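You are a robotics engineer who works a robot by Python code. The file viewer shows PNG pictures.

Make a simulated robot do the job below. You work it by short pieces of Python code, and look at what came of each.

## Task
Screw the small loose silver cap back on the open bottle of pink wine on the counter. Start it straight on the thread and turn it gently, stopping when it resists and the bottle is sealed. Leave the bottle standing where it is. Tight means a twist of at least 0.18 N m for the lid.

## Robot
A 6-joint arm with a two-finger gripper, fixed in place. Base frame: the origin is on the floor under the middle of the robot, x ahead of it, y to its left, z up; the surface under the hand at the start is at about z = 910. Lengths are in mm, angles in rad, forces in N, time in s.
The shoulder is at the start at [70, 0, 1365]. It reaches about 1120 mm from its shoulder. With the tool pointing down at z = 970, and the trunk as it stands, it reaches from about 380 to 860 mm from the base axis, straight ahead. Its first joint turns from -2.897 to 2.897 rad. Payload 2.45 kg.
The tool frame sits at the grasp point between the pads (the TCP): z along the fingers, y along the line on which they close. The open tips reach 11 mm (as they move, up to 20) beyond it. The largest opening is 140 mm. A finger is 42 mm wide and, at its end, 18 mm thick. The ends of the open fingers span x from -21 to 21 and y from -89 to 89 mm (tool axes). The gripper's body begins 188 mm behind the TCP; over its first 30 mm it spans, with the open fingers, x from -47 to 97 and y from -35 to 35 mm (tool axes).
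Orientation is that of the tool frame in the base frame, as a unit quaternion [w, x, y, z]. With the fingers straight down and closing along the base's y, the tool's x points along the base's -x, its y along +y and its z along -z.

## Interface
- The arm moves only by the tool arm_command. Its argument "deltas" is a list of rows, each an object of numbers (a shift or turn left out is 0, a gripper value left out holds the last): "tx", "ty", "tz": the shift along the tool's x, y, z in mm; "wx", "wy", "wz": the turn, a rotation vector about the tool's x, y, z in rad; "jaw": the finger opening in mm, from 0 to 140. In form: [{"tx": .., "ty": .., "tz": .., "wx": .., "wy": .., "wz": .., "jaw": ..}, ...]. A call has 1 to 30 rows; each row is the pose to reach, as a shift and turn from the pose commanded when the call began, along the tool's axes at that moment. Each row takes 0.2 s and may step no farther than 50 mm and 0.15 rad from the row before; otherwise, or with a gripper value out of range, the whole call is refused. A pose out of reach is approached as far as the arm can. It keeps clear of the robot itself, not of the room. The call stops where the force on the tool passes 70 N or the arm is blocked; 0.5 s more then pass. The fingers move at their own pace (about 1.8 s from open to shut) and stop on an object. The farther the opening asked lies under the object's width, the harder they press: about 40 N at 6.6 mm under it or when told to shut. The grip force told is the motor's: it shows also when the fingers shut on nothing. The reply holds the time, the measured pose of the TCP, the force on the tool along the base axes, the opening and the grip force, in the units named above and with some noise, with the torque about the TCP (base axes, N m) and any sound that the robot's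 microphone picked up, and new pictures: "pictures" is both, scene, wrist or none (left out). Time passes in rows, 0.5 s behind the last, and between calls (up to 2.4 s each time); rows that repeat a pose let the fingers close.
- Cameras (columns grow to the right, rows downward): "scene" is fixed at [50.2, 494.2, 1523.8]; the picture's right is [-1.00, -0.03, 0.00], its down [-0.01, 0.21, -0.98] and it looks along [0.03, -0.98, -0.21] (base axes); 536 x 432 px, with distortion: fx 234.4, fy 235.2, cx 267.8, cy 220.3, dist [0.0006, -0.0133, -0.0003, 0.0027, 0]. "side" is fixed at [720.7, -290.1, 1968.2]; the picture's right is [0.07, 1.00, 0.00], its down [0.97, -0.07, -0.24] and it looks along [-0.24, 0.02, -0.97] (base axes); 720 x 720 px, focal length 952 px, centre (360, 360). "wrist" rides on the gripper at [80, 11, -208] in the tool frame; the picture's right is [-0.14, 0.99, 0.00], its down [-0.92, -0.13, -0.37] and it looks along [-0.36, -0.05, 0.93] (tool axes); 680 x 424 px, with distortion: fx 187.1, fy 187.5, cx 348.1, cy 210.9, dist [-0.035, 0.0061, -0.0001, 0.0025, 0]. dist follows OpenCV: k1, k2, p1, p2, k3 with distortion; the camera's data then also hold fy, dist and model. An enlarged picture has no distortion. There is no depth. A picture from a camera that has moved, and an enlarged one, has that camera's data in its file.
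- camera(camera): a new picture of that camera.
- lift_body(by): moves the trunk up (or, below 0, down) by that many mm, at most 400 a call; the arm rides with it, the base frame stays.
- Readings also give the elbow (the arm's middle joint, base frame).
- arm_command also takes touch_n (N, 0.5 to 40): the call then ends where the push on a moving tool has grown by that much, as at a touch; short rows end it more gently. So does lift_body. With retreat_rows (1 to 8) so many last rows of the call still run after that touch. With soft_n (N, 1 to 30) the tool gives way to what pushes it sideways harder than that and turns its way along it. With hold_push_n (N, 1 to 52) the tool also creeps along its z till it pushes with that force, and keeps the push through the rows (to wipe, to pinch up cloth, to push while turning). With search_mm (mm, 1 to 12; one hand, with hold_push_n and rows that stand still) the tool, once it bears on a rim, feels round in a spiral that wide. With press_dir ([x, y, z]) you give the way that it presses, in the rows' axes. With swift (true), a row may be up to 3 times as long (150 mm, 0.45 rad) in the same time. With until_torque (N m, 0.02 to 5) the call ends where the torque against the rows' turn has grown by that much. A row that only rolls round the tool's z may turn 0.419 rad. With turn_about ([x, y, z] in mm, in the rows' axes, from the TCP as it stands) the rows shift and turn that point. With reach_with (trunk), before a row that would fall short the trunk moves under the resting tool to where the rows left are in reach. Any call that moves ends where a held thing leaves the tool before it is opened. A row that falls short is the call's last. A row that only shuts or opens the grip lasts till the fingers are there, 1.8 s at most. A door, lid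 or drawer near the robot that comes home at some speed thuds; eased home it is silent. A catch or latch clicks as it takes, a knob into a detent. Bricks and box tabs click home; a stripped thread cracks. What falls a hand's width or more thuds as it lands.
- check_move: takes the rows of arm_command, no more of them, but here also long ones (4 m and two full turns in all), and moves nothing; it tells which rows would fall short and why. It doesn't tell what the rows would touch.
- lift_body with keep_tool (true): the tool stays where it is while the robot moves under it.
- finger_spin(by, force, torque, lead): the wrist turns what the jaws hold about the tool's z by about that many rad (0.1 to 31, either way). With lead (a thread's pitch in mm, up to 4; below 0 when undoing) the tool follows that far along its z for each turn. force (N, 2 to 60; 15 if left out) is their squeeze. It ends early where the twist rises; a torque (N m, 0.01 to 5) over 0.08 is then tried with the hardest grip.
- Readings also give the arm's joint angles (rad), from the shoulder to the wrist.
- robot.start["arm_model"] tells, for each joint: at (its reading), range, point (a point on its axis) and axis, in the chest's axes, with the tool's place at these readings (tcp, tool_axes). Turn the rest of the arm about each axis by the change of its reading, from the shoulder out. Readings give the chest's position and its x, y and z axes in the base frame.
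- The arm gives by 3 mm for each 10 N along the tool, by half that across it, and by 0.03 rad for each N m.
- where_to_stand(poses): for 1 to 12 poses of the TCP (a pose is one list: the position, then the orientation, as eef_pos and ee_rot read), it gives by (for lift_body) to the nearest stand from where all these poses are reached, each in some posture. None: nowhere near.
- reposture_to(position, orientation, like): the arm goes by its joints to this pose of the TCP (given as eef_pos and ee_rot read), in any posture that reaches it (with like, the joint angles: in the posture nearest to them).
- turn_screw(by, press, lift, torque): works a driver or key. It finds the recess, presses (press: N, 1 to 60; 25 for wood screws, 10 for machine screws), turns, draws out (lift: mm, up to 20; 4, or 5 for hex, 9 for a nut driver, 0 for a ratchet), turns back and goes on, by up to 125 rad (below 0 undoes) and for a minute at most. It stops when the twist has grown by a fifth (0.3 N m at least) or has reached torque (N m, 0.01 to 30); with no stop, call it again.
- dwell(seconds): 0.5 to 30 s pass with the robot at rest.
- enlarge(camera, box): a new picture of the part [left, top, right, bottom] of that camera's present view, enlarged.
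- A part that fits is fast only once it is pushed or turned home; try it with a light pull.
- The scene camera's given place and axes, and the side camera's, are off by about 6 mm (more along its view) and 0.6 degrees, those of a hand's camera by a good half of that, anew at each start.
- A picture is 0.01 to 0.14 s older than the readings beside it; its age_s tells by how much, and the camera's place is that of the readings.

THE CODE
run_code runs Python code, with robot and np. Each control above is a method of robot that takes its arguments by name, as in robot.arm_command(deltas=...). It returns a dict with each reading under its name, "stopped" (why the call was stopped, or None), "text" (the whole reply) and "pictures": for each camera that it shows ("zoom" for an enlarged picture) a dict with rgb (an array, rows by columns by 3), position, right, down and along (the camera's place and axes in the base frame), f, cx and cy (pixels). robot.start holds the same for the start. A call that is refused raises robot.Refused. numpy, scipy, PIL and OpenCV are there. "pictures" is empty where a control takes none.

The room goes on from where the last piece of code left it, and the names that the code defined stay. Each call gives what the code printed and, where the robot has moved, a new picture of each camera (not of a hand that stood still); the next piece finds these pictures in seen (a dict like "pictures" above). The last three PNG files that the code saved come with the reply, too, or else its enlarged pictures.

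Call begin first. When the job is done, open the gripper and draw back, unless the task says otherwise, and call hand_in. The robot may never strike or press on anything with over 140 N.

Request:
begin()

```text
The code runs in /workdir/runs/start0.
clock: 0.0
eef_pos: [400.9, -419.8, 1446.6]
ee_rot: [0.0, 0.0, 1.0, 0.001]
contact_force: [0.7, 0.0, 0.1]
ft_torque: [-0.03, 0.02, 0.01]
finger_gap: 139.8
finger_force: 0.1
joint angles: [0.902, 0.269, 0.0, 1.379, 0.0, 1.494, -0.902]
elbow: [162.3, -116.2, 1758.6]
trunk travel left (down, up): [-175.0, 55.0]
chest position: [40.0, -0.6, 1364.0]
chest axes: [[1.0, -0.0002, 0.0], [0.0002, 1.0, 0.0], [0.0, 0.0, 1.0]]
at 0 s; pictures: scene, wrist, side
```

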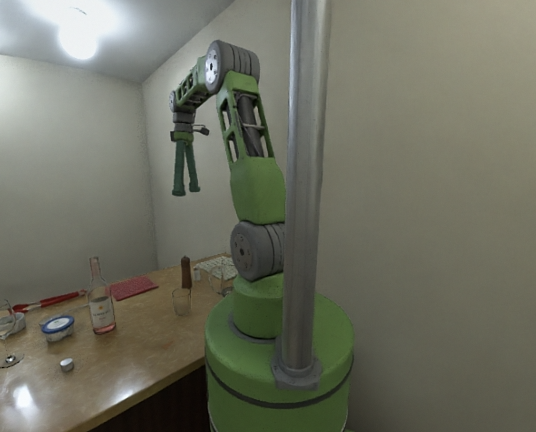

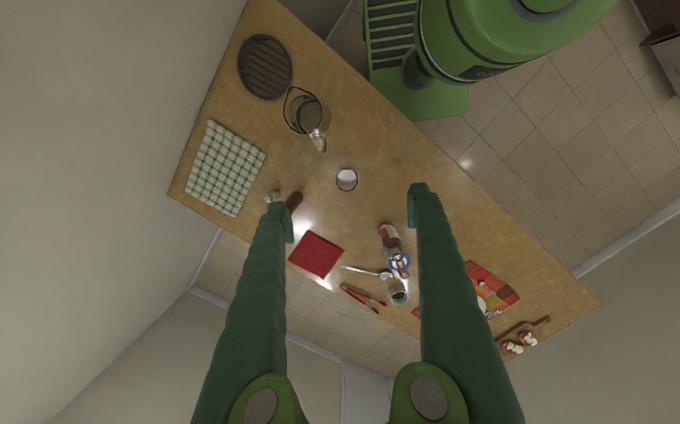

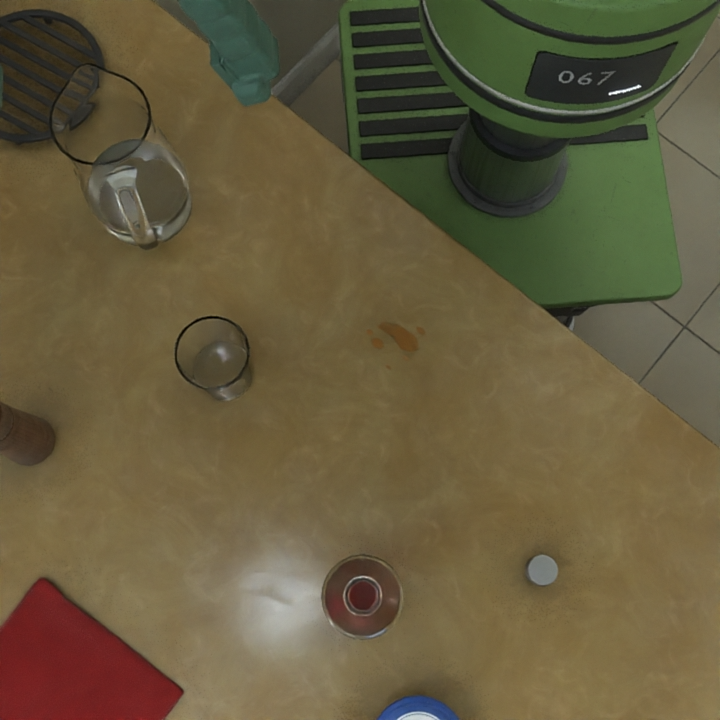

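```python
import numpy as np, cv2
from PIL import Image
print({k:v for k,v in robot.start.items() if k not in('pictures',)})
for k,p in robot.start['pictures'].items():
    print(k,{a:b for a,b in p.items() if a!='rgb'})
z1=robot.enlarge(camera='side',box=[300,530,420,650])['pictures']['zoom']
z2=robot.enlarge(camera='side',box=[482,510,602,630])['pictures']['zoom']
z3=robot.enlarge(camera='scene',box=[30,245,170,385])['pictures']['zoom']
for z in (z1,z2,z3): print({a:b for a,b in z.items() if a!='rgb'}, z['rgb'].shape)
```

```text
{'stopped': None, 'text': 'clock: 0.0\neef_pos: [400.9, -419.8, 1446.6]\nee_rot: [0.0, 0.0, 1.0, 0.001]\ncontact_force: [0.7, 0.0, 0.1]\nft_torque: [-0.03, 0.02, 0.01]\nfinger_gap: 139.8\nfinger_force: 0.1\njoint angles: [0.902, 0.269, 0.0, 1.379, 0.0, 1.494, -0.902]\nelbow: [162.3, -116.2, 1758.6]\ntrunk travel left (down, up): [-175.0, 55.0]\nchest position: [40.0, -0.6, 1364.0]\nchest axes: [[1.0, -0.0002, 0.0], [0.0002, 1.0, 0.0], [0.0, 0.0, 1.0]]', 'clock': 0.0, 'eef_pos': [400.9, -419.8, 1446.6], 'ee_rot': [0.0, 0.0, 1.0, 0.001], 'contact_force': [0.7, 0.0, 0.1], 'ft_torque': [-0.03, 0.02, 0.01], 'finger_gap': 139.8, 'finger_force': 0.1, 'joint angles': [0.902, 0.269, 0.0, 1.379, 0.0, 1.494, -0.902], 'elbow': [162.3, -116.2, 1758.6], 'trunk travel left (down, up)': [-175.0, 55.0], 'chest position': [40.0, -0.6, 1364.0], 'chest axes': [[1.0, -0.0002, 0.0], [0.0002, 1.0, 0.0], [0.0, 0.0, 1.0]], 'arm_model': {'at': [0.90286, 0.26896, 0.0, 1.37898, 0.0, 1.49365, -0.90268], 'range': [[-2.86234, 2.86234], [-1.46608, 2.05949], [0.0, 0.0], [0.03491, 2.56563], [-2.86234, 2.86234], [-2.00713, 2.00713], [-3.00197, 3.00197]], 'point': [[30.0, 0.0, -175.0], [30.0, 0.0, 0.0], [50.5, -26.0, 120.3], [122.4, -117.1, 390.4], [200.2, -215.7, 420.9], [361.4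, -420.1, 400.8], [361.4, -420.1, 330.8]], 'axis': [[0.0, 0.0, -1.0], [0.7852, 0.6193, 0.0], [0.0, 0.0, 0.0], [0.7852, 0.6193, 0.0], [0.6175, -0.7828, -0.077], [0.7851, 0.6193, 0.0], [0.0, 0.0, -1.0]], 'slides': [False, False, False, False, False, False, False], 'tcp': [361.4, -420.1, 80.8], 'tool_axes': [[-1.0, 0.0003, 0.0], [0.0003, 1.0, 0.0], [0.0, 0.0, -1.0]]}}
scene {'position': array([  50.2,  494.2, 1523.8]), 'right': array([-0.9994, -0.0341,  0.    ]), 'down': array([-0.0071,  0.2093, -0.9778]), 'along': array([ 0.0333, -0.9773, -0.2094]), 'f': 234.4, 'cx': 267.8, 'cy': 220.3, 'fy': 235.2, 'dist': array([ 0.0006, -0.0133, -0.0003,  0.0027,  0.    ]), 'model': 'radial', 'age_s': 0.099}
wrist {'position': array([ 320.6, -409.3, 1651.5]), 'right': array([1.370e-01, 9.905e-01, 7.000e-04]), 'down': array([ 0.9207, -0.1275,  0.3688]), 'along': array([ 0.3654, -0.0498, -0.9295]), 'f': 187.1, 'cx': 348.1, 'cy': 210.9, 'fy': 187.5, 'dist': array([-0.035 ,  0.0061, -0.0001,  0.0025,  0.    ]), 'model': 'radial', 'age_s': 0.015}
side {'position': array([ 720.7, -290.1, 1968.2]), 'right': array([0.0713, 0.9975, 0.    ]), 'down': array([ 0.9675, -0.0691, -0.2432]), 'along': array([-0.2426,  0.0173, -0.97  ]), 'f': 951.7, 'cx': 360.0, 'cy': 360.0, 'age_s': 0.063}
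{'position': array([ 720.7, -290.1, 1968.2]), 'right': array([0.0713, 0.9975, 0.    ]), 'down': array([ 0.9675, -0.0691, -0.2432]), 'along': array([-0.2426,  0.0173, -0.97  ]), 'f': 5710.4, 'cx': 360.0, 'cy': -1020.0, 'age_s': 0.063} (720, 720, 3)
{'position': array([ 720.7, -290.1, 1968.2]), 'right': array([0.0713, 0.9975, 0.    ]), 'down': array([ 0.9675, -0.0691, -0.2432]), 'along': array([-0.2426,  0.0173, -0.97  ]), 'f': 5710.4, 'cx': -732.0, 'cy': -900.0, 'age_s': 0.063} (720, 720, 3)
{'position': array([  50.2,  494.2, 1523.8]), 'right': array([-0.9994, -0.0341,  0.    ]), 'down': array([-0.0071,  0.2093, -0.9778]), 'along': array([ 0.0333, -0.9773, -0.2094]), 'f': 693.1, 'cx': 781.8, 'cy': -73.2, 'age_s': 0.099} (434, 536, 3)
at 0 s; pictures: 002_zoom.png, 003_zoom.png, 004_zoom.png
```

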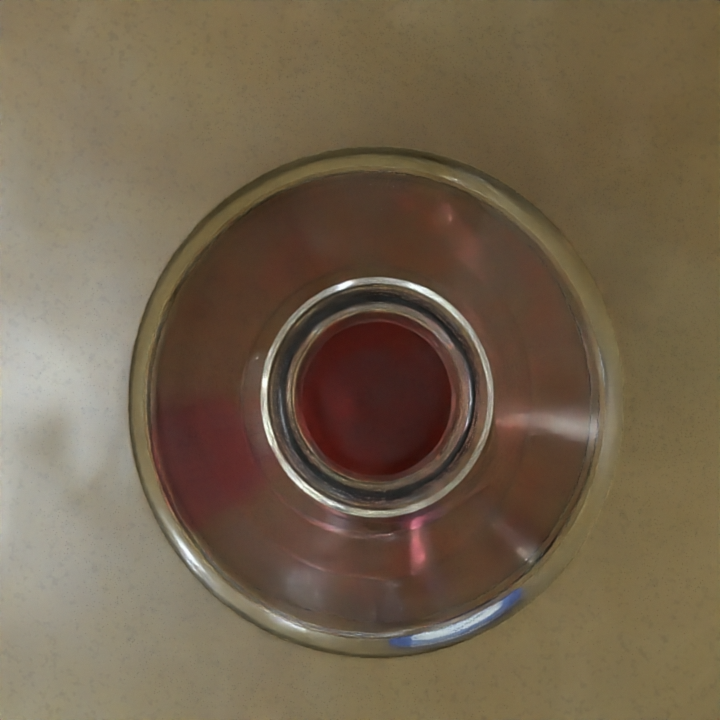

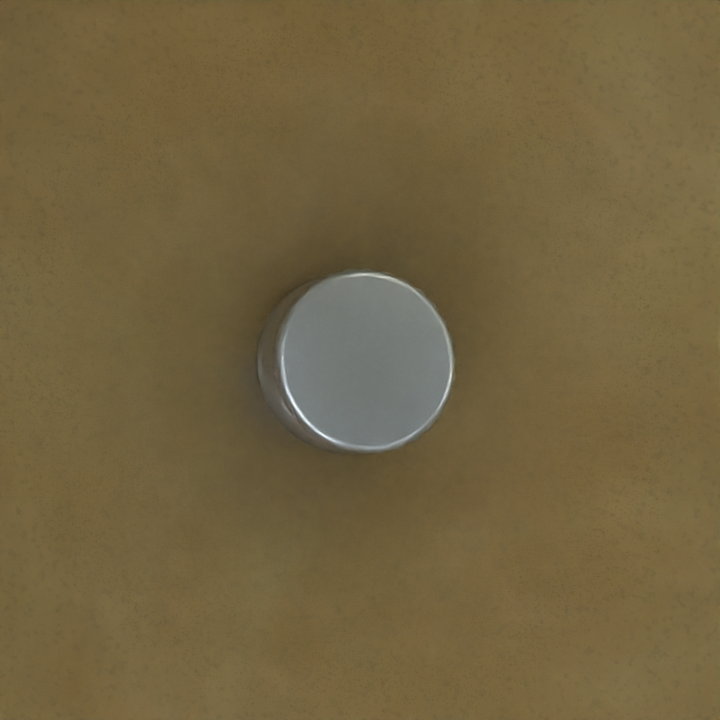

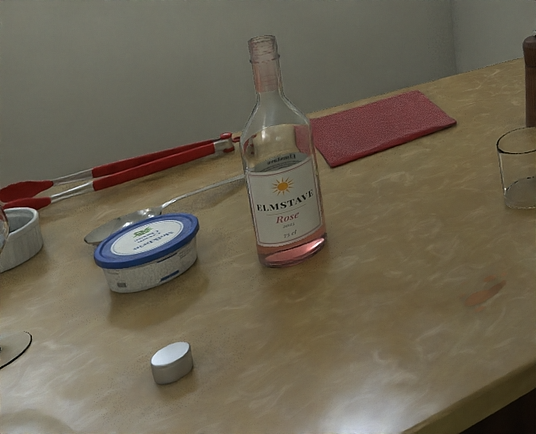

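```python
from scipy.spatial.transform import Rotation as R
def ray(p,u,v):
    if 'dist' in p and p['dist'] is not None:
        K=np.array([[p['f'],0,p['cx']],[0,p.get('fy',p['f']),p['cy']],[0,0,1]])
        x,y=cv2.undistortPoints(np.array([[[u,v]]],float),K,np.array(p['dist'],float))[0,0]
    else:
        x=(u-p['cx'])/p['f'];y=(v-p['cy'])/p['f']
    d=x*np.array(p['right'])+y*np.array(p['down'])+np.array(p['along'])
    return np.array(p['position'],float),d/np.linalg.norm(d)
def onz(p,u,v,z):
    o,d=ray(p,u,v);return o+d*(z-o[2])/d[2]
def tri(rs):
    A=np.zeros((3,3));b=np.zeros(3)
    for o,d in rs:
        M=np.eye(3)-np.outer(d,d);A+=M;b+=M@o
    x=np.linalg.solve(A,b)
    return x,[np.linalg.norm(np.cross(x-o,d)) for o,d in rs]
def proj(p,X):
    X=np.atleast_2d(np.array(X,float))-np.array(p['position'])
    c=np.stack([X@p['right'],X@p['down'],X@p['along']],1)
    if 'dist' in p and p['dist'] is not None:
        K=np.array([[p['f'],0,p['cx']],[0,p.get('fy',p['f']),p['cy']],[0,0,1]])
        return cv2.projectPoints(c,np.zeros(3),np.zeros(3),K,np.array(p['dist'],float))[0][:,0]
    return np.stack([c[:,0]/c[:,2]*p['f']+p['cx'],c[:,1]/c[:,2]*p['f']+p['cy']],1)
print(tri([ray(z1,377,397),ray(z3,262,39)]))
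print(tri([ray(z2,367,361),ray(z3,170,354)]))
print(onz(z3,293,253,910), onz(z3,172,372,910), onz(z2,345,361,910))
z4=robot.enlarge(camera='scene',box=[75,250,115,290])['pictures']['zoom']
z5=robot.enlarge(camera='scene',box=[47,345,87,385])['pictures']['zoom']
```

```text
(array([ 718.18254207, -288.49888032, 1209.97262992]), [np.float64(1.0750523477793246), np.float64(1.0750523477790128)])
(array([705.63973108, -94.86377327, 939.33229877]), [np.float64(0.34264939667390126), np.float64(0.34264939667389344)])
[ 723.75068932 -289.32831376  910.        ] [ 715.71124811 -101.56027573  910.        ] [704.67331548 -93.51911095 910.        ]
at 0 s; pictures: 005_zoom.png, 006_zoom.png
```

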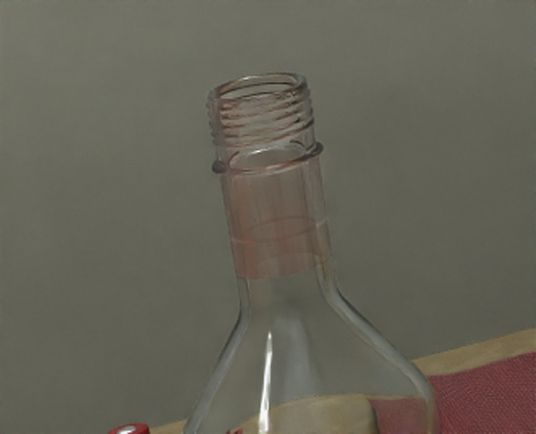

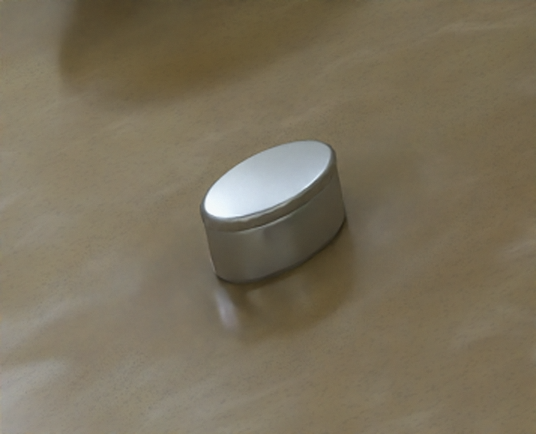

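```python
last=dict(robot.start)
def Rq(q): return R.from_quat([q[1],q[2],q[3],q[0]])
def qR(r):
    q=r.as_quat();return [q[3],q[0],q[1],q[2]]
def Rdown(roll=0.0): # roll clockwise seen from above
    return R.from_matrix(np.array([[-1,0,0],[0,1,0],[0,0,-1]],float).T)*R.from_rotvec([0,0,roll])
def show(r):
    print({k:r.get(k) for k in ['clock','eef_pos','ee_rot','contact_force','ft_torque','finger_gap','finger_force','joint angles','stopped']})
def rows_to(pos,rot=None,jaw=None,step=30,astep=0.12,hold=0,ease=True):
    p0=np.array(last['eef_pos']);r0=Rq(last['ee_rot'])
    d=r0.inv().apply(np.array(pos,float)-p0)
    w=(r0.inv()*rot).as_rotvec() if rot is not None else np.zeros(3)
    n=int(max(1,np.ceil(np.linalg.norm(d)/step),np.ceil(np.linalg.norm(w)/astep)))
    rows=[]
    for i in list(range(1,n+1))+[n]*hold:
        s=i/n
        row=dict(tx=d[0]*s,ty=d[1]*s,tz=d[2]*s,wx=w[0]*s,wy=w[1]*s,wz=w[2]*s)
        row={k:float(v) for k,v in row.items()}
        if jaw is not None: row['jaw']=float(jaw)
        rows.append(row)
    return rows
def cmd(rows,**k):
    global last
    r=robot.arm_command(deltas=rows,**k);last=r;return r
def goto(pos,rot=None,jaw=None,step=30,astep=0.12,hold=0,**k):
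    for _ in range(4):
        rows=rows_to(pos,rot,jaw,step,astep,hold)
        r=cmd(rows[:30],**k)
        if len(rows)<=30 or r['stopped']: break
    return r
for P in ([718,-288,1200],[718,-288,1280],[705,-95,925]):
    for roll in (0,-2.3,2.5):
        print(P,roll,robot.where_to_stand(poses=[P+qR(Rdown(roll))])['text'])
print(robot.check_move(deltas=rows_to([690,-200,1300],Rdown(0)))['text'])
r=goto([690,-200,1300],Rdown(0));show(r);print(r['text'])
```

```text
[718, -288, 1200] 0 by: 0.0
[718, -288, 1200] -2.3 by: 0.0
[718, -288, 1200] 2.5 by: 0.0
[718, -288, 1280] 0 by: 0.0
[718, -288, 1280] -2.3 by: 0.0
[718, -288, 1280] 2.5 by: 0.0
[705, -95, 925] 0 by: -100.0
[705, -95, 925] -2.3 by: -100.0
[705, -95, 925] 2.5 by: -100.0
every row is in reach
{'clock': 3.5, 'eef_pos': [691.3, -197.3, 1298.9], 'ee_rot': [-0.001, 0.0, 1.0, 0.0], 'contact_force': [-0.8, -0.4, 0.0], 'ft_torque': [0.04, -0.02, -0.02], 'finger_gap': 139.8, 'finger_force': 0.0, 'joint angles': [0.307, 0.613, 0.0, 1.229, -0.002, 1.302, -0.305], 'stopped': None}
clock: 3.5
eef_pos: [691.3, -197.3, 1298.9]
ee_rot: [-0.001, 0.0, 1.0, 0.0]
contact_force: [-0.8, -0.4, 0.0]
ft_torque: [0.04, -0.02, -0.02]
finger_gap: 139.8
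finger_force: 0.0
joint angles: [0.307, 0.613, 0.0, 1.229, -0.002, 1.302, -0.305]
elbow: [328.5, -82.2, 1682.2]
joints allow a turn about the tool's z of: [3.316, -2.618]
trunk travel left (down, up): [-175.0, 55.0]
chest position: [39.9, -0.6, 1364.0]
chest axes: [[1.0, 0.0001, 0.0001], [-0.0001, 1.0, 0.0], [-0.0001, 0.0, 1.0]]
at 3 s; pictures: scene, wrist, side
```

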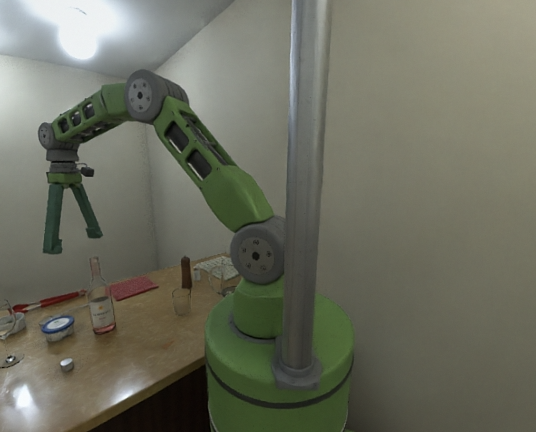

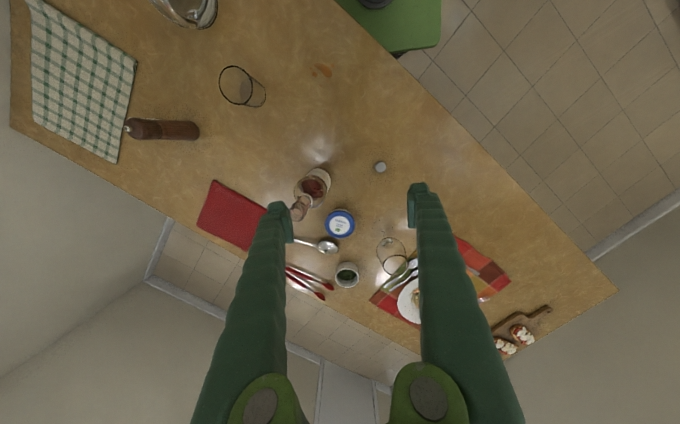

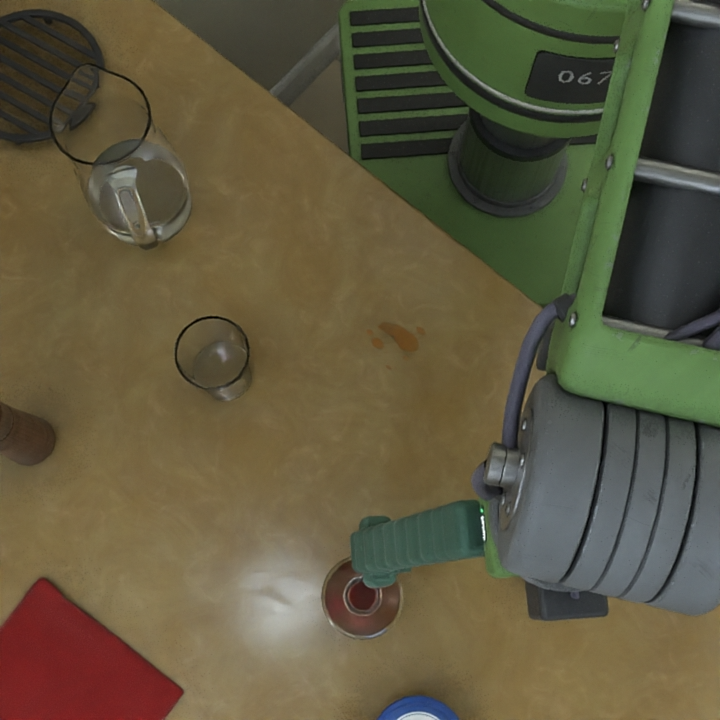

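```python
def zoom_at(cam,X,half):
    p=robot.camera(camera=cam)['pictures'][cam]
    u,v=proj(p,X)[0]
    H,W=p['rgb'].shape[:2]
    hx=half;hy=half*H/W if cam!='x' else half
    box=[int(round(u-hx)),int(round(v-hy)),int(round(u+hx)),int(round(v+hy))]
    r=robot.enlarge(camera=cam,box=box)
    z=r['pictures']['zoom'];z['box']=box
    return z
def sv(z,name):
    Image.fromarray(z['rgb']).save(name)
B=np.array([718.2,-288.5,1210.])
r=goto([718,-288,1300],Rdown(0));
r=goto([718,-288,1245],Rdown(0),step=20,hold=2);show(r)
w0=zoom_at('wrist',B,45);print({a:b for a,b in w0.items() if a!='rgb'},w0['rgb'].shape, proj(w0,B))
s0=zoom_at('scene',B+[0,0,20],40)
```

```text
{'clock': 5.8, 'eef_pos': [718.8, -292.5, 1244.2], 'ee_rot': [0.003, 0.0, 1.0, -0.005], 'contact_force': [-0.7, 0.1, 0.9], 'ft_torque': [-0.06, -0.04, -0.02], 'finger_gap': 139.8, 'finger_force': 0.2, 'joint angles': [0.421, 0.805, 0.0, 1.028, -0.003, 1.3, -0.419], 'stopped': None}
{'position': array([ 638.8, -280.3, 1450.6]), 'right': array([ 0.1373,  0.9905, -0.0042]), 'down': array([ 0.9184, -0.1258,  0.3752]), 'along': array([ 0.3711, -0.0554, -0.927 ]), 'f': 1409.1, 'cx': 318.7, 'cy': 301.6, 'age_s': 0.02, 'box': [306, 171, 396, 227]} (423, 680, 3) [[339.81256173 210.68547801]]
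at 6 s; pictures: scene, wrist, side, 022_zoom.png, 024_zoom.png
```

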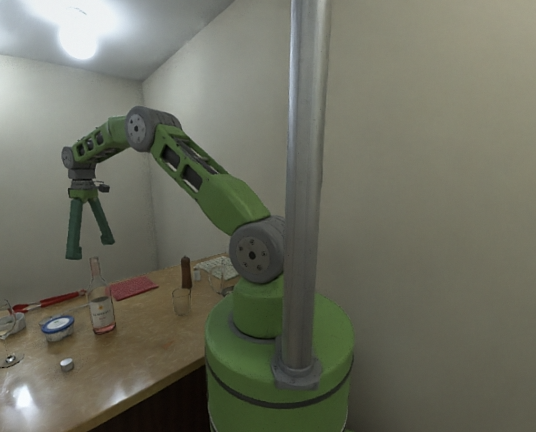

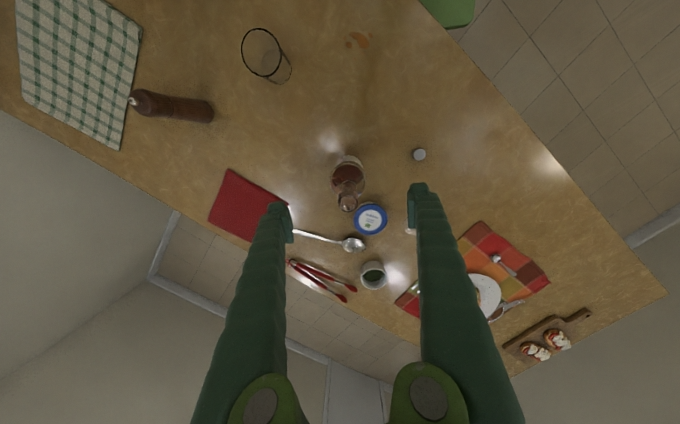

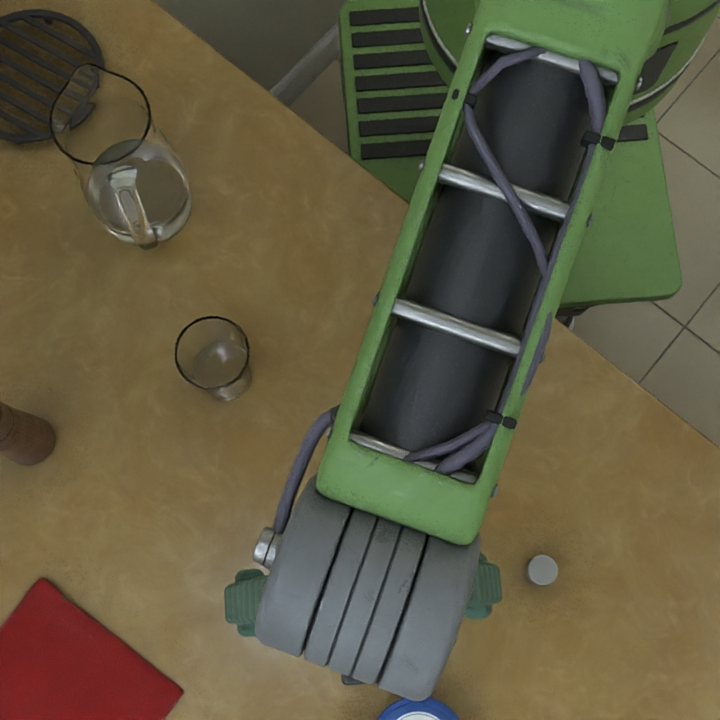

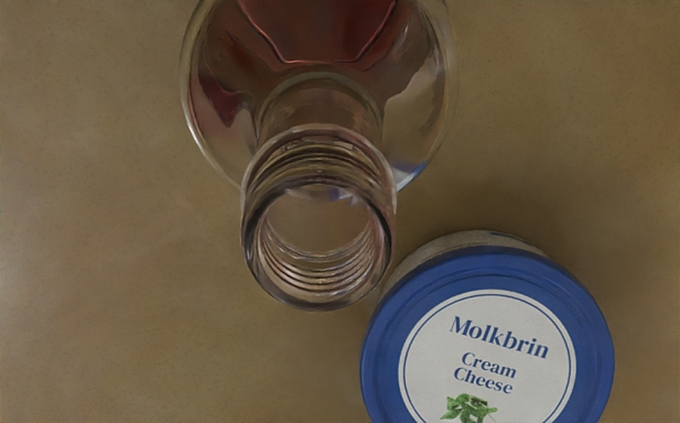

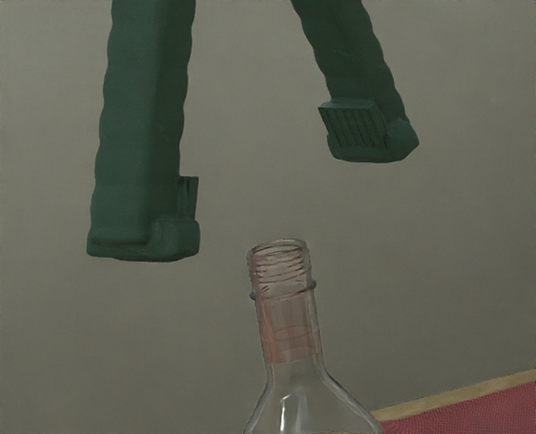

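```python
def dwell(s=0.5):
    global last
    r=robot.dwell(seconds=s);last=r;return r
for i in range(3): show(dwell(0.5))
def settle(pos,rot,n=3,tol=0.4,**k):
    for i in range(n):
        e=np.array(pos)-np.array(last['eef_pos']);a=(Rq(last['ee_rot']).inv()*rot).magnitude()
        if np.linalg.norm(e)<tol and a<0.003: break
        goto(pos,rot,hold=2,**k)
        print('  settle',np.round(np.array(last['eef_pos'])-pos,1),np.round((Rq(last['ee_rot'])*rot.inv()).as_rotvec(),4))
settle([718,-288,1245],Rdown(0),n=4)
```

```text
{'clock': 6.3, 'eef_pos': [718.9, -292.5, 1244.2], 'ee_rot': [0.003, 0.0, 1.0, -0.004], 'contact_force': [0.2, -0.4, -0.2], 'ft_torque': [0.01, 0.01, -0.02], 'finger_gap': 139.8, 'finger_force': 0.2, 'joint angles': [0.421, 0.805, 0.0, 1.028, -0.003, 1.3, -0.419], 'stopped': None}
{'clock': 6.8, 'eef_pos': [719.0, -292.5, 1244.2], 'ee_rot': [0.003, 0.0, 1.0, -0.004], 'contact_force': [-1.2, -0.2, 0.0], 'ft_torque': [-0.01, -0.03, -0.01], 'finger_gap': 139.8, 'finger_force': 0.0, 'joint angles': [0.421, 0.805, 0.0, 1.028, -0.003, 1.3, -0.419], 'stopped': None}
{'clock': 7.3, 'eef_pos': [719.0, -292.5, 1244.2], 'ee_rot': [0.003, 0.0, 1.0, -0.004], 'contact_force': [0.3, -0.2, -0.6], 'ft_torque': [0.0, 0.0, -0.01], 'finger_gap': 139.8, 'finger_force': 0.1, 'joint angles': [0.421, 0.805, 0.0, 1.028, -0.003, 1.3, -0.419], 'stopped': None}
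  settle [-0.3  1.1 -0.2] [-0.002  0.002 -0.002]
  settle [-0.4  0.8  1.5] [ 0.     0.002 -0.002]
  settle [ 0.6  0.  -2. ] [ 0.     0.002 -0.002]
  settle [-0.1  0.2  0.7] [ 0.002 -0.008  0.01 ]
at 10 s; pictures: scene, wrist, side
```

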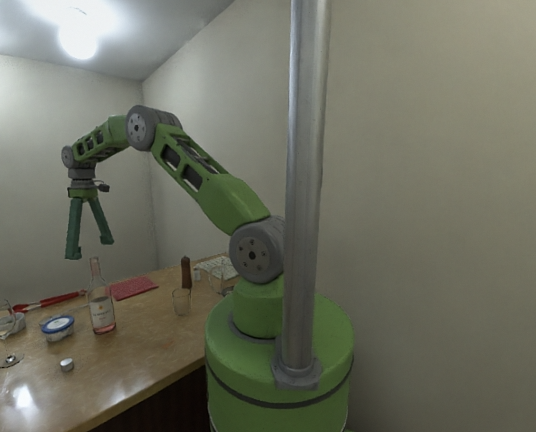

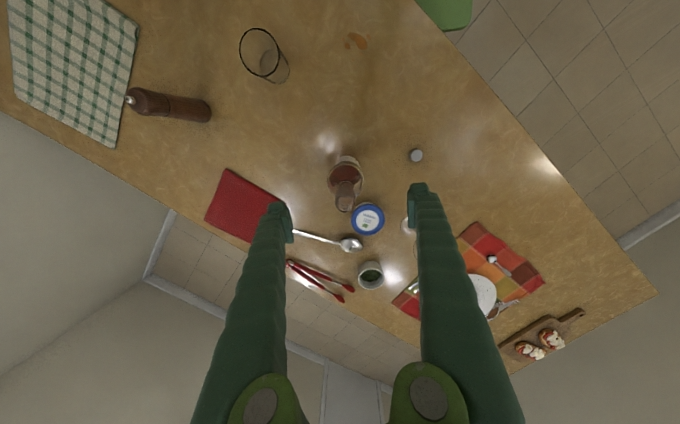

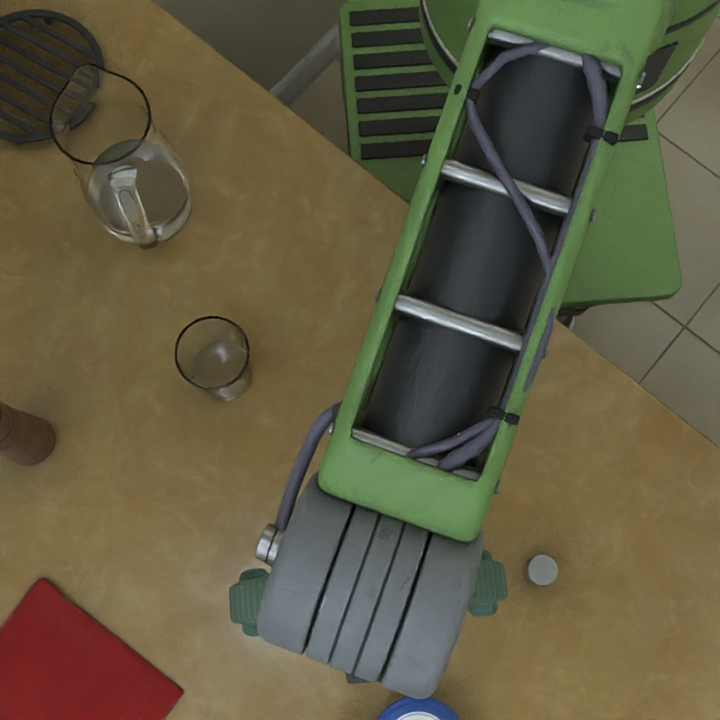

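```python
views=[]
def snap(X,half=30):
    z=zoom_at('wrist',X,half)
    r=dwell(0.5)
    z['pose']=(np.array(r['eef_pos']),r['ee_rot'])
    return z
B=np.array([716,-292,1200.])
for roll in (0,1.5,3.0,1.5,0,-1.5):
    r=goto([718,-288,1245],Rdown(roll),astep=0.14,hold=2)
    z=snap(B,30);z['roll']=roll;views.append(z)
    print(roll,z['pose'],last['joint angles'])
ims=[cv2.resize(v['rgb'],(680,424)) for v in views]
Image.fromarray(np.vstack([np.hstack(ims[0:2]),np.hstack(ims[2:4]),np.hstack(ims[4:6])])).save('m.png')
print([v['rgb'].shape for v in views])
```

```text
0 (array([ 717.9, -288.4, 1245.5]), [-0.001, 0.001, 1.0, 0.001]) [0.419, 0.806, 0.0, 1.021, 0.0, 1.318, -0.419]
1.5 (array([ 718.2, -288.2, 1245.3]), [-0.002, 0.682, 0.731, 0.0]) [0.419, 0.81, 0.0, 1.018, 0.0, 1.319, 1.082]
3.0 (array([ 718.4, -287.3, 1244.9]), [0.001, 0.998, 0.069, 0.001]) [0.417, 0.803, 0.0, 1.03, 0.0, 1.306, 2.585]
1.5 (array([ 716.5, -289.4, 1244.7]), [0.001, 0.68, 0.733, -0.001]) [0.417, 0.803, 0.0, 1.028, -0.003, 1.311, 1.08]
0 (array([ 720.8, -284.7, 1245.8]), [-0.001, 0.002, 1.0, 0.0]) [0.414, 0.805, 0.0, 1.023, -0.002, 1.314, -0.41]
-1.5 (array([ 716.9, -290.7, 1244.7]), [-0.001, -0.683, 0.73, 0.001]) [0.422, 0.803, 0.0, 1.028, 0.0, 1.312, -1.925]
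[(423, 680, 3), (423, 680, 3), (423, 680, 3), (423, 680, 3), (423, 680, 3), (423, 680, 3)]
at 27 s; pictures: scene, wrist, side, m.png
```

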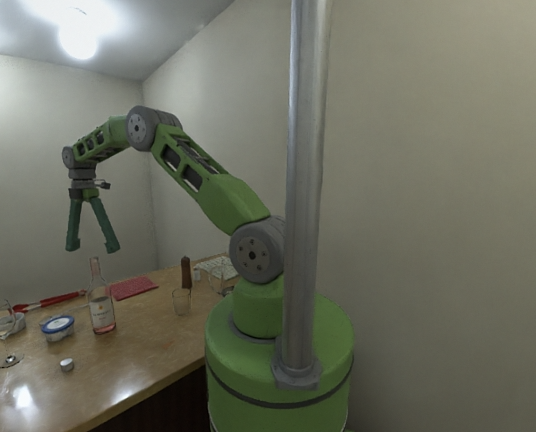

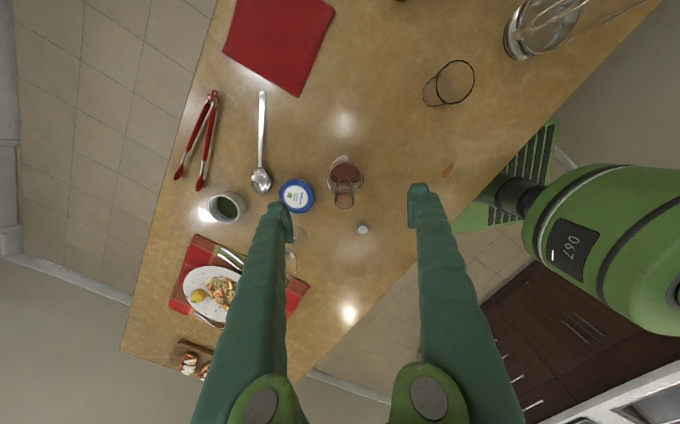

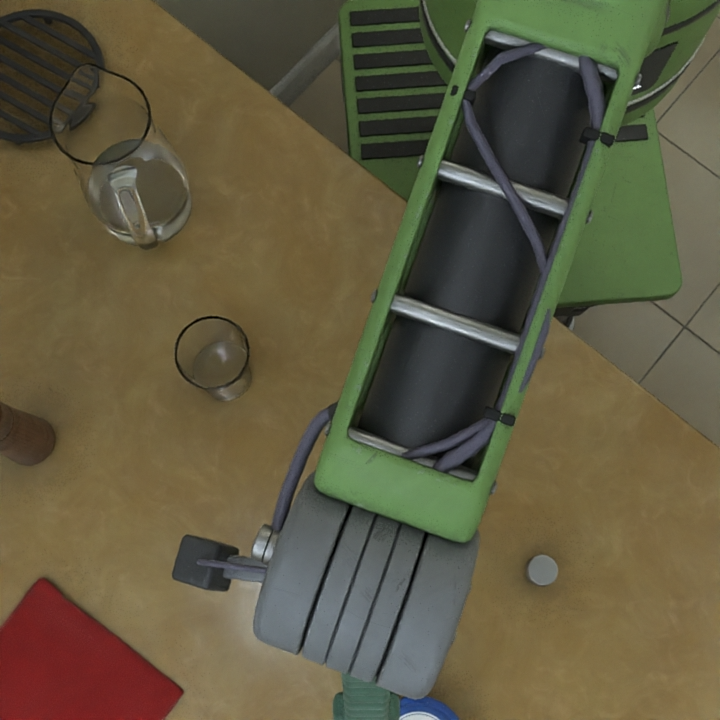

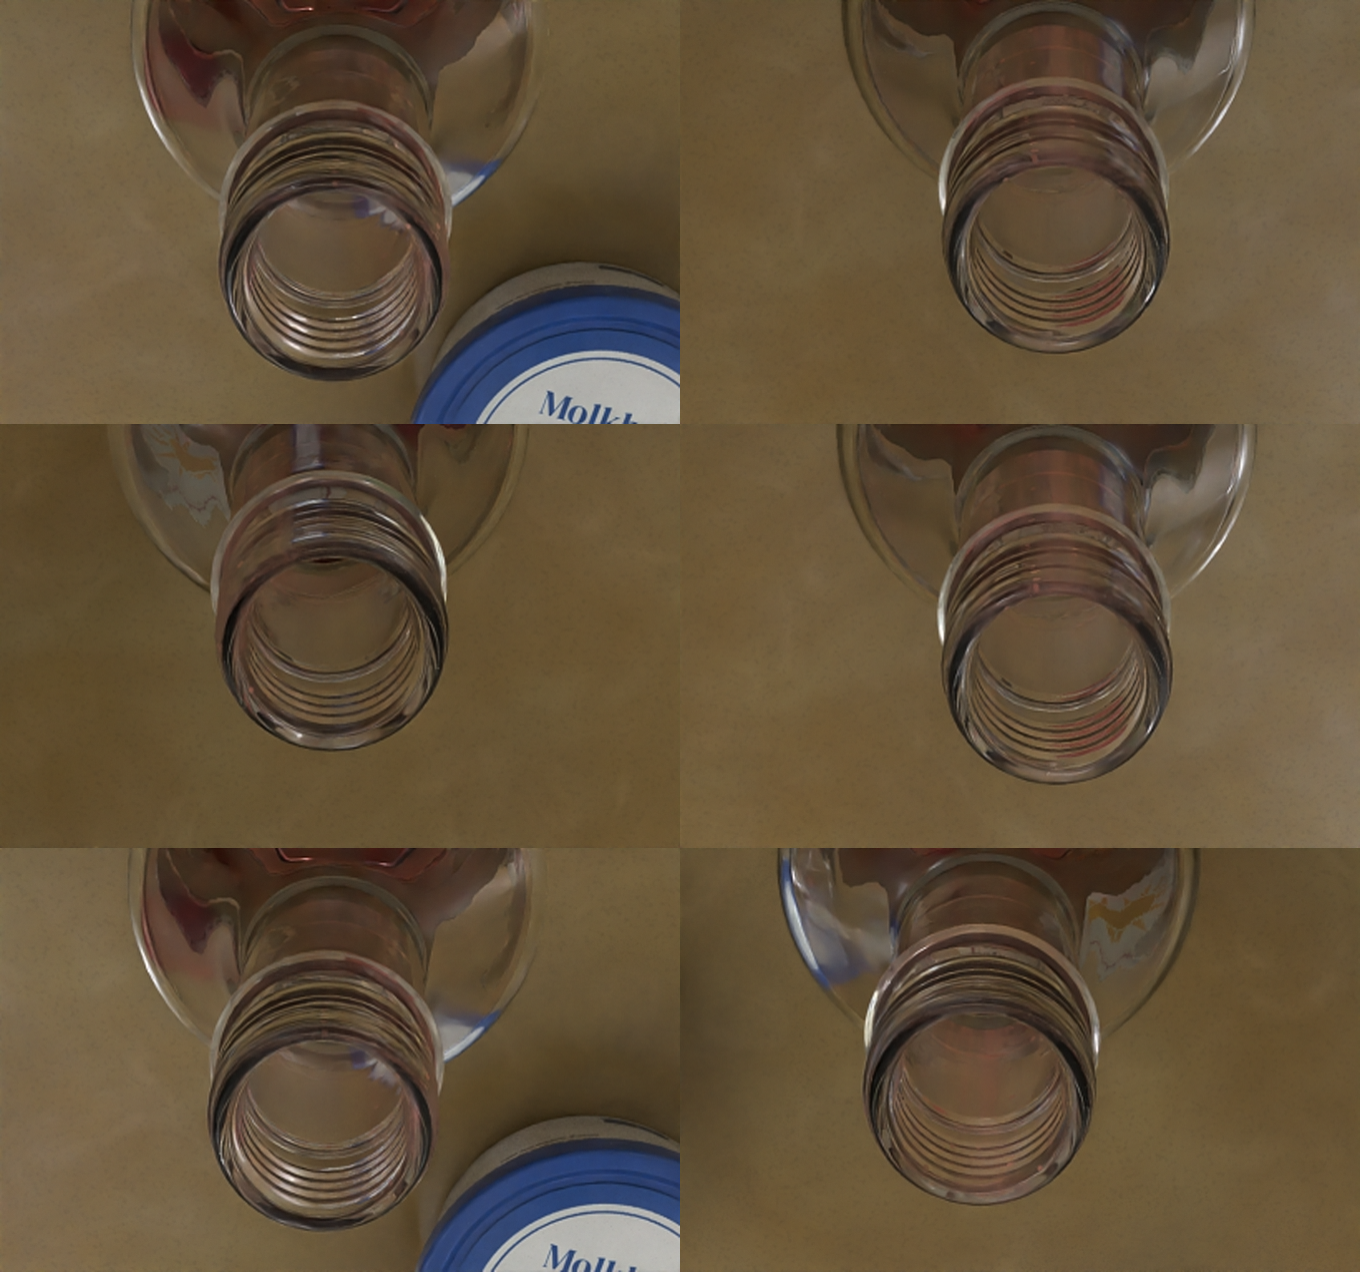

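```python
from scipy.optimize import least_squares
obs=[(333.5,280),(375.5,252),(334,226),(377.5,260),(322,282),(300,257)]
print(tri([ray(v,*o) for v,o in zip(views,obs)]))
for zz in (1200,1205,1210):
    print(zz,[np.round(onz(v,*o,zz)[:2],1).tolist() for v,o in zip(views,obs)])
def res(x,z):
    out=[]
    for v,o in zip(views,obs):
        P=onz(v,*o,z)
        Rt=Rq(v['pose'][1])
        out+=list((P+Rt.apply([x[2],x[3],0]))[:2]-x[:2])
    return out
for zz in (1195,1200,1205,1210):
    s=least_squares(res,[718,-290,0,0],args=(zz,));print(zz,s.x.round(2),np.round(s.fun,1))
```

```text
(array([ 720.09200804, -292.60385116, 1215.65173665]), [np.float64(0.5072442713832269), np.float64(0.592809572391414), np.float64(1.3471302669465104), np.float64(0.6046684322678658), np.float64(1.3230536875931507), np.float64(0.503614114433161)])
1200 [[725.0, -293.6], [720.3, -297.9], [714.0, -291.8], [720.5, -298.3], [725.1, -295.1], [721.9, -287.4]]
1205 [[723.3, -293.3], [720.4, -296.1], [715.7, -291.7], [720.6, -296.5], [723.3, -294.7], [721.5, -289.1]]
1210 [[721.5, -293.0], [720.5, -294.3], [717.3, -291.6], [720.6, -294.7], [721.6, -294.3], [721.1, -290.7]]
1195 [ 720.33 -292.87    6.98    1.37] [-0.6  0.3  0.8  0.2 -0.9  0.6  1.  -0.2 -0.5 -1.2  0.2  0.2]
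1200 [ 720.29 -292.79    5.28    1.12] [-0.6  0.3  0.8  0.2 -0.9  0.6  1.  -0.1 -0.5 -1.2  0.2  0.2]
1205 [ 720.24 -292.71    3.58    0.86] [-0.5  0.3  0.8  0.2 -0.9  0.6  0.9 -0.1 -0.5 -1.1  0.2  0.1]
1210 [ 7.2019e+02 -2.9263e+02  1.8700e+00  6.1000e-01] [-0.5  0.3  0.8  0.2 -0.9  0.6  0.9 -0.1 -0.4 -1.1  0.2  0.1]
at 27 s; pictures: none, as the robot has not moved
```

```python
BXY=np.array([720.2,-292.6])
r=goto([718,-288,1275],Rdown(-1.5))
r=goto([690,-100,1275],Rdown(0),jaw=32,hold=3);show(r)
r=dwell(1);show(r)
P=np.array(last['eef_pos'])
a=zoom_at('scene',P+[0,0,10],25)
b=zoom_at('wrist',P,50)
print(proj(a,[P,P-[0,0,10],P-[0,0,20]]),proj(b,[P,P-[0,0,10],P-[0,0,20]]))
```

```text
{'clock': 31.2, 'eef_pos': [687.7, -100.8, 1274.4], 'ee_rot': [0.003, 0.002, 1.0, 0.0], 'contact_force': [-0.1, 0.8, 0.2], 'ft_torque': [-0.01, 0.0, -0.01], 'finger_gap': 32.0, 'finger_force': 0.0, 'joint angles': [0.162, 0.557, 0.0, 1.388, -0.002, 1.192, -0.159], 'stopped': None}
{'clock': 32.2, 'eef_pos': [687.8, -101.0, 1274.3], 'ee_rot': [0.003, 0.002, 1.0, 0.0], 'contact_force': [-1.0, -0.5, 0.0], 'ft_torque': [-0.03, 0.0, 0.0], 'finger_gap': 32.0, 'finger_force': 0.1, 'joint angles': [0.162, 0.557, 0.0, 1.388, 0.0, 1.192, -0.161], 'stopped': None}
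[[285.0085309  247.76053756]
 [291.95196785 280.9004018 ]
 [298.85130241 313.82977261]] [[339.08766365 211.67461314]
 [338.64654664 191.91174135]
 [338.23951092 173.67577563]]
at 32 s; pictures: scene, wrist, side, 063_zoom.png, 065_zoom.png
```

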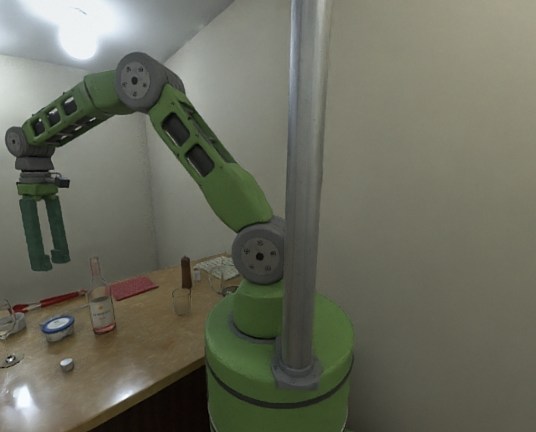

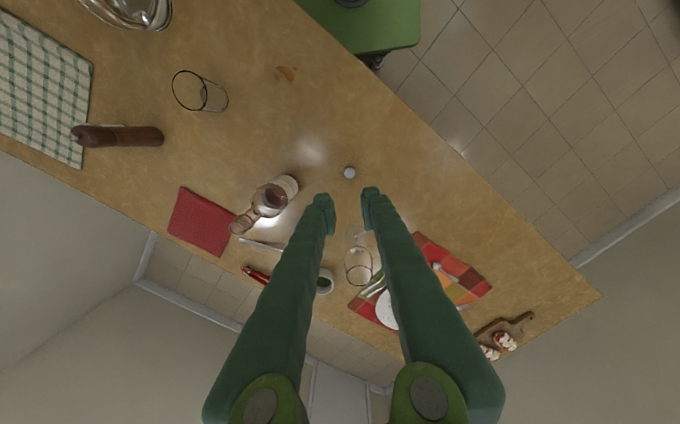

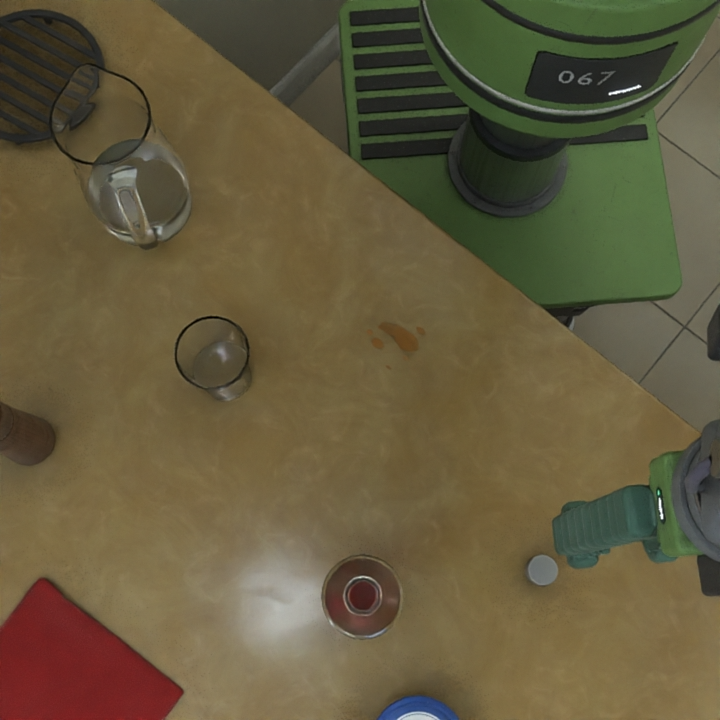

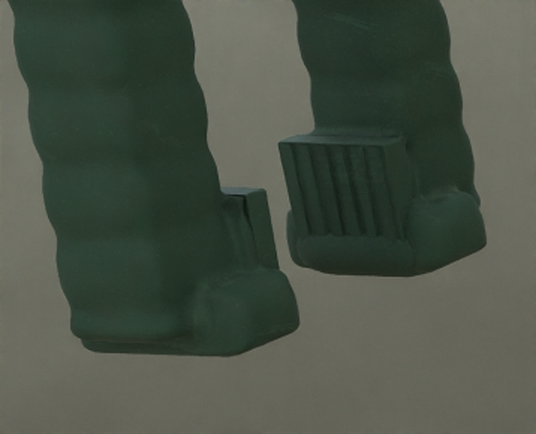

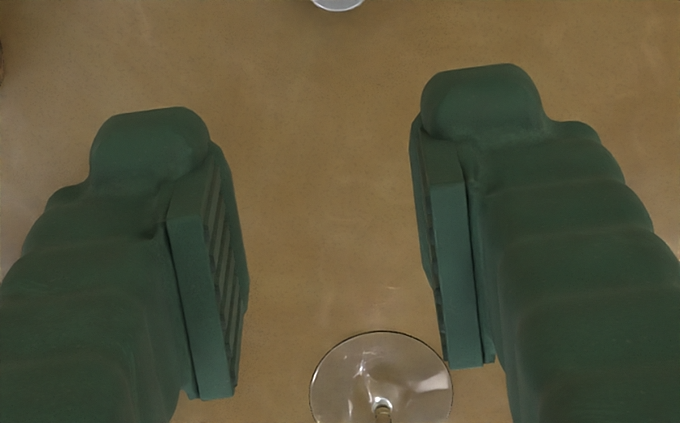

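```python
r=goto([680,-100,1275],Rdown(0.755),hold=2);show(r)
P=np.array(last['eef_pos'])
a=zoom_at('scene',P+[0,0,5],22)
Rt=Rq(last['ee_rot'])
img=cv2.resize(a['rgb'],None,fx=2,fy=2,interpolation=cv2.INTER_CUBIC)
img=np.clip(img.astype(float)*1.8,0,255).astype(np.uint8)
for zt in (-20,-10,0,10,20):
    for y in (-16,0,16):
        u,v=proj(a,P+Rt.apply([0,y,zt]))[0]*2
        cv2.circle(img,(int(u),int(v)),3,(255,0,0) if zt else (255,255,0),-1)
Image.fromarray(img).save('f.png')
```

```text
{'clock': 34.1, 'eef_pos': [682.8, -100.5, 1274.6], 'ee_rot': [0.0, 0.371, 0.929, 0.0], 'contact_force': [-0.3, -0.6, 0.1], 'ft_torque': [0.01, -0.01, 0.02], 'finger_gap': 32.0, 'finger_force': 0.1, 'joint angles': [0.164, 0.546, 0.0, 1.403, 0.003, 1.194, 0.597], 'stopped': None}
at 34 s; pictures: scene, wrist, side, f.png
```

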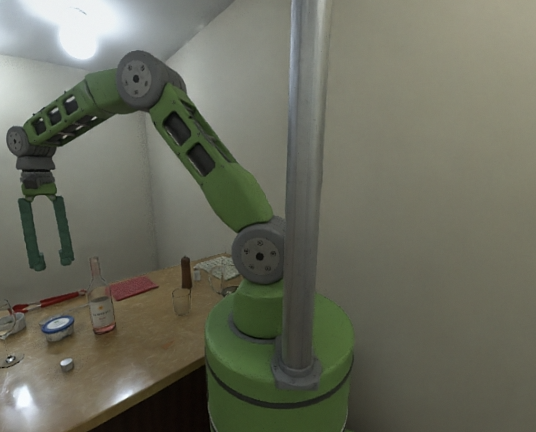

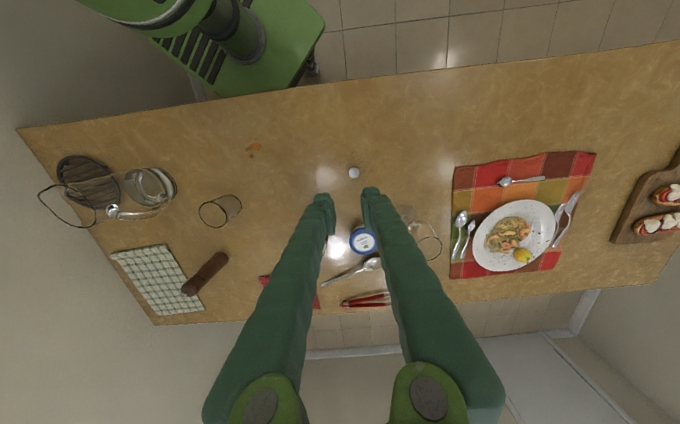

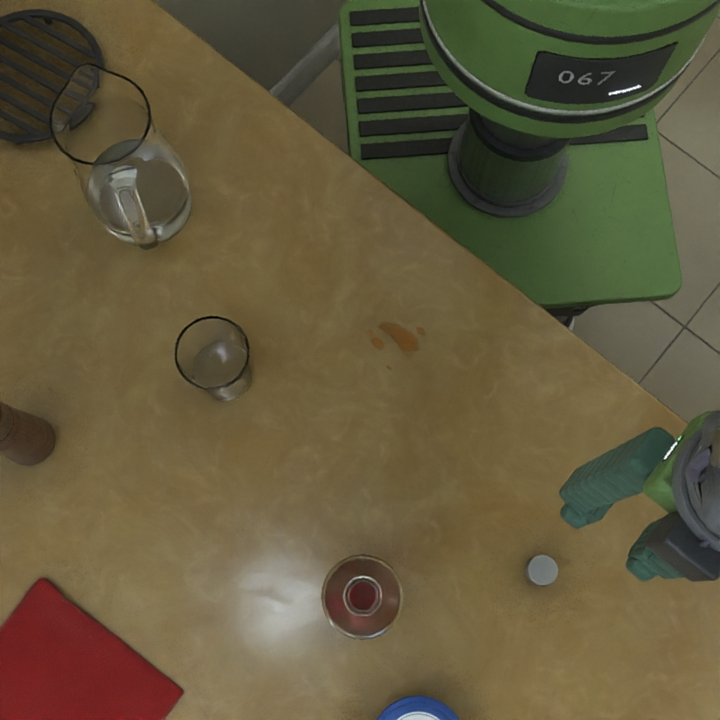

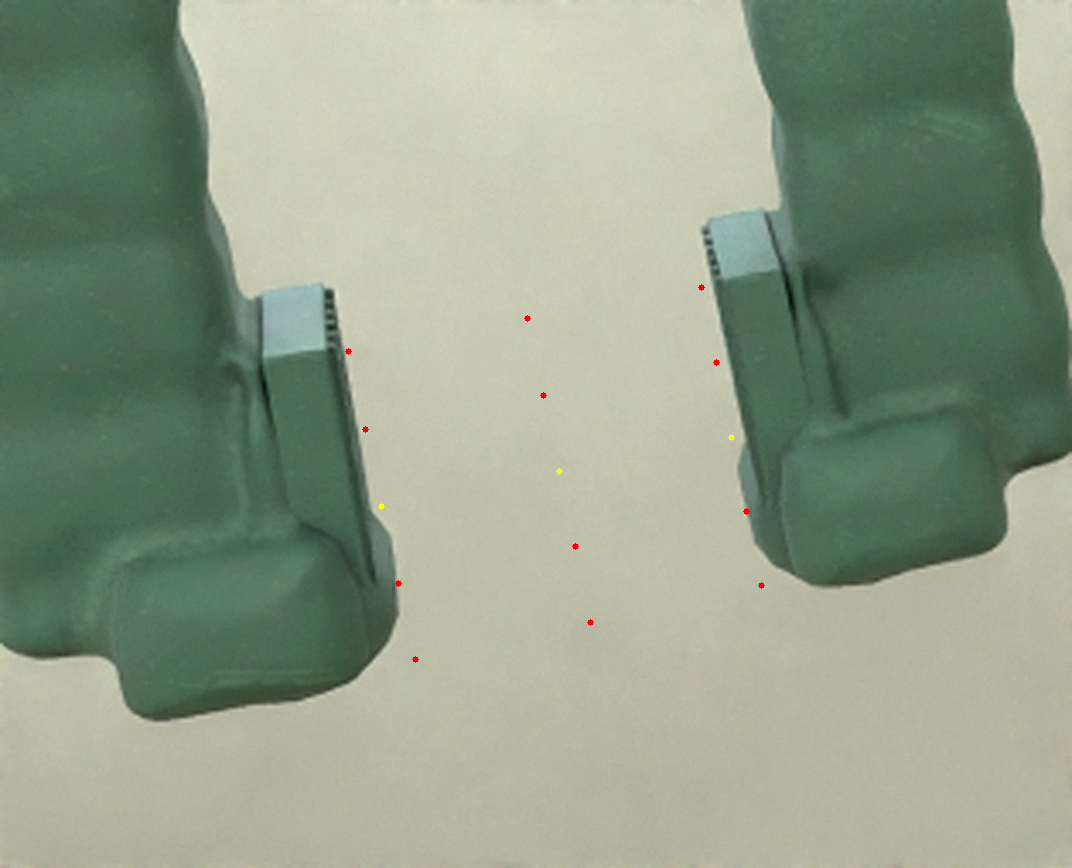

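```python
w=seen['wrist']
print('glass base',onz(w,402,215,912),'rim',[onz(w,428,248,z) for z in (1080,1110,1130)])
print('cap',onz(w,354,172.5,930))
r=robot.lift_body(by=-120);last=r;show(r);print(r['text'])
print(robot.check_move(deltas=rows_to([706,-97,925],Rdown(0.755)))['text'])
print(robot.where_to_stand(poses=[[720,-292,1280]+qR(Rdown(0)),[720,-292,1200]+qR(Rdown(0)),[706,-97,920]+qR(Rdown(0))])['text'])
```

```text
glass base [ 923.28128052 -114.84563736  912.        ] rim [array([ 953.19767804, -115.96790712, 1080.        ]), array([ 929.37102877, -110.22260427, 1110.        ]), array([ 913.48659592, -106.39240238, 1130.        ])]
cap [ 708.42531092 -103.45201641  930.        ]
{'clock': 36.1, 'eef_pos': [683.3, -99.7, 1155.7], 'ee_rot': [-0.001, 0.37, 0.929, 0.0], 'contact_force': [0.0, -0.2, -0.4], 'ft_torque': [-0.01, 0.0, 0.01], 'finger_gap': 32.0, 'finger_force': 0.1, 'joint angles': [0.164, 0.546, 0.0, 1.401, 0.003, 1.196, 0.593], 'stopped': None}
clock: 36.1
eef_pos: [683.3, -99.7, 1155.7]
ee_rot: [-0.001, 0.37, 0.929, 0.0]
contact_force: [0.0, -0.2, -0.4]
ft_torque: [-0.01, 0.0, 0.01]
finger_gap: 32.0
finger_force: 0.1
joint angles: [0.164, 0.546, 0.0, 1.401, 0.003, 1.196, 0.593]
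elbow: [317.9, -41.2, 1577.3]
trunk travel left (down, up): [-55.0, 175.0]
chest position: [40.2, 0.2, 1246.0]
chest axes: [[1.0, 0.0, 0.0], [0.0, 1.0, 0.0], [0.0, 0.0, 1.0]]
every row is in reach
by: 100.0
at 36 s; pictures: scene, wrist, side
```

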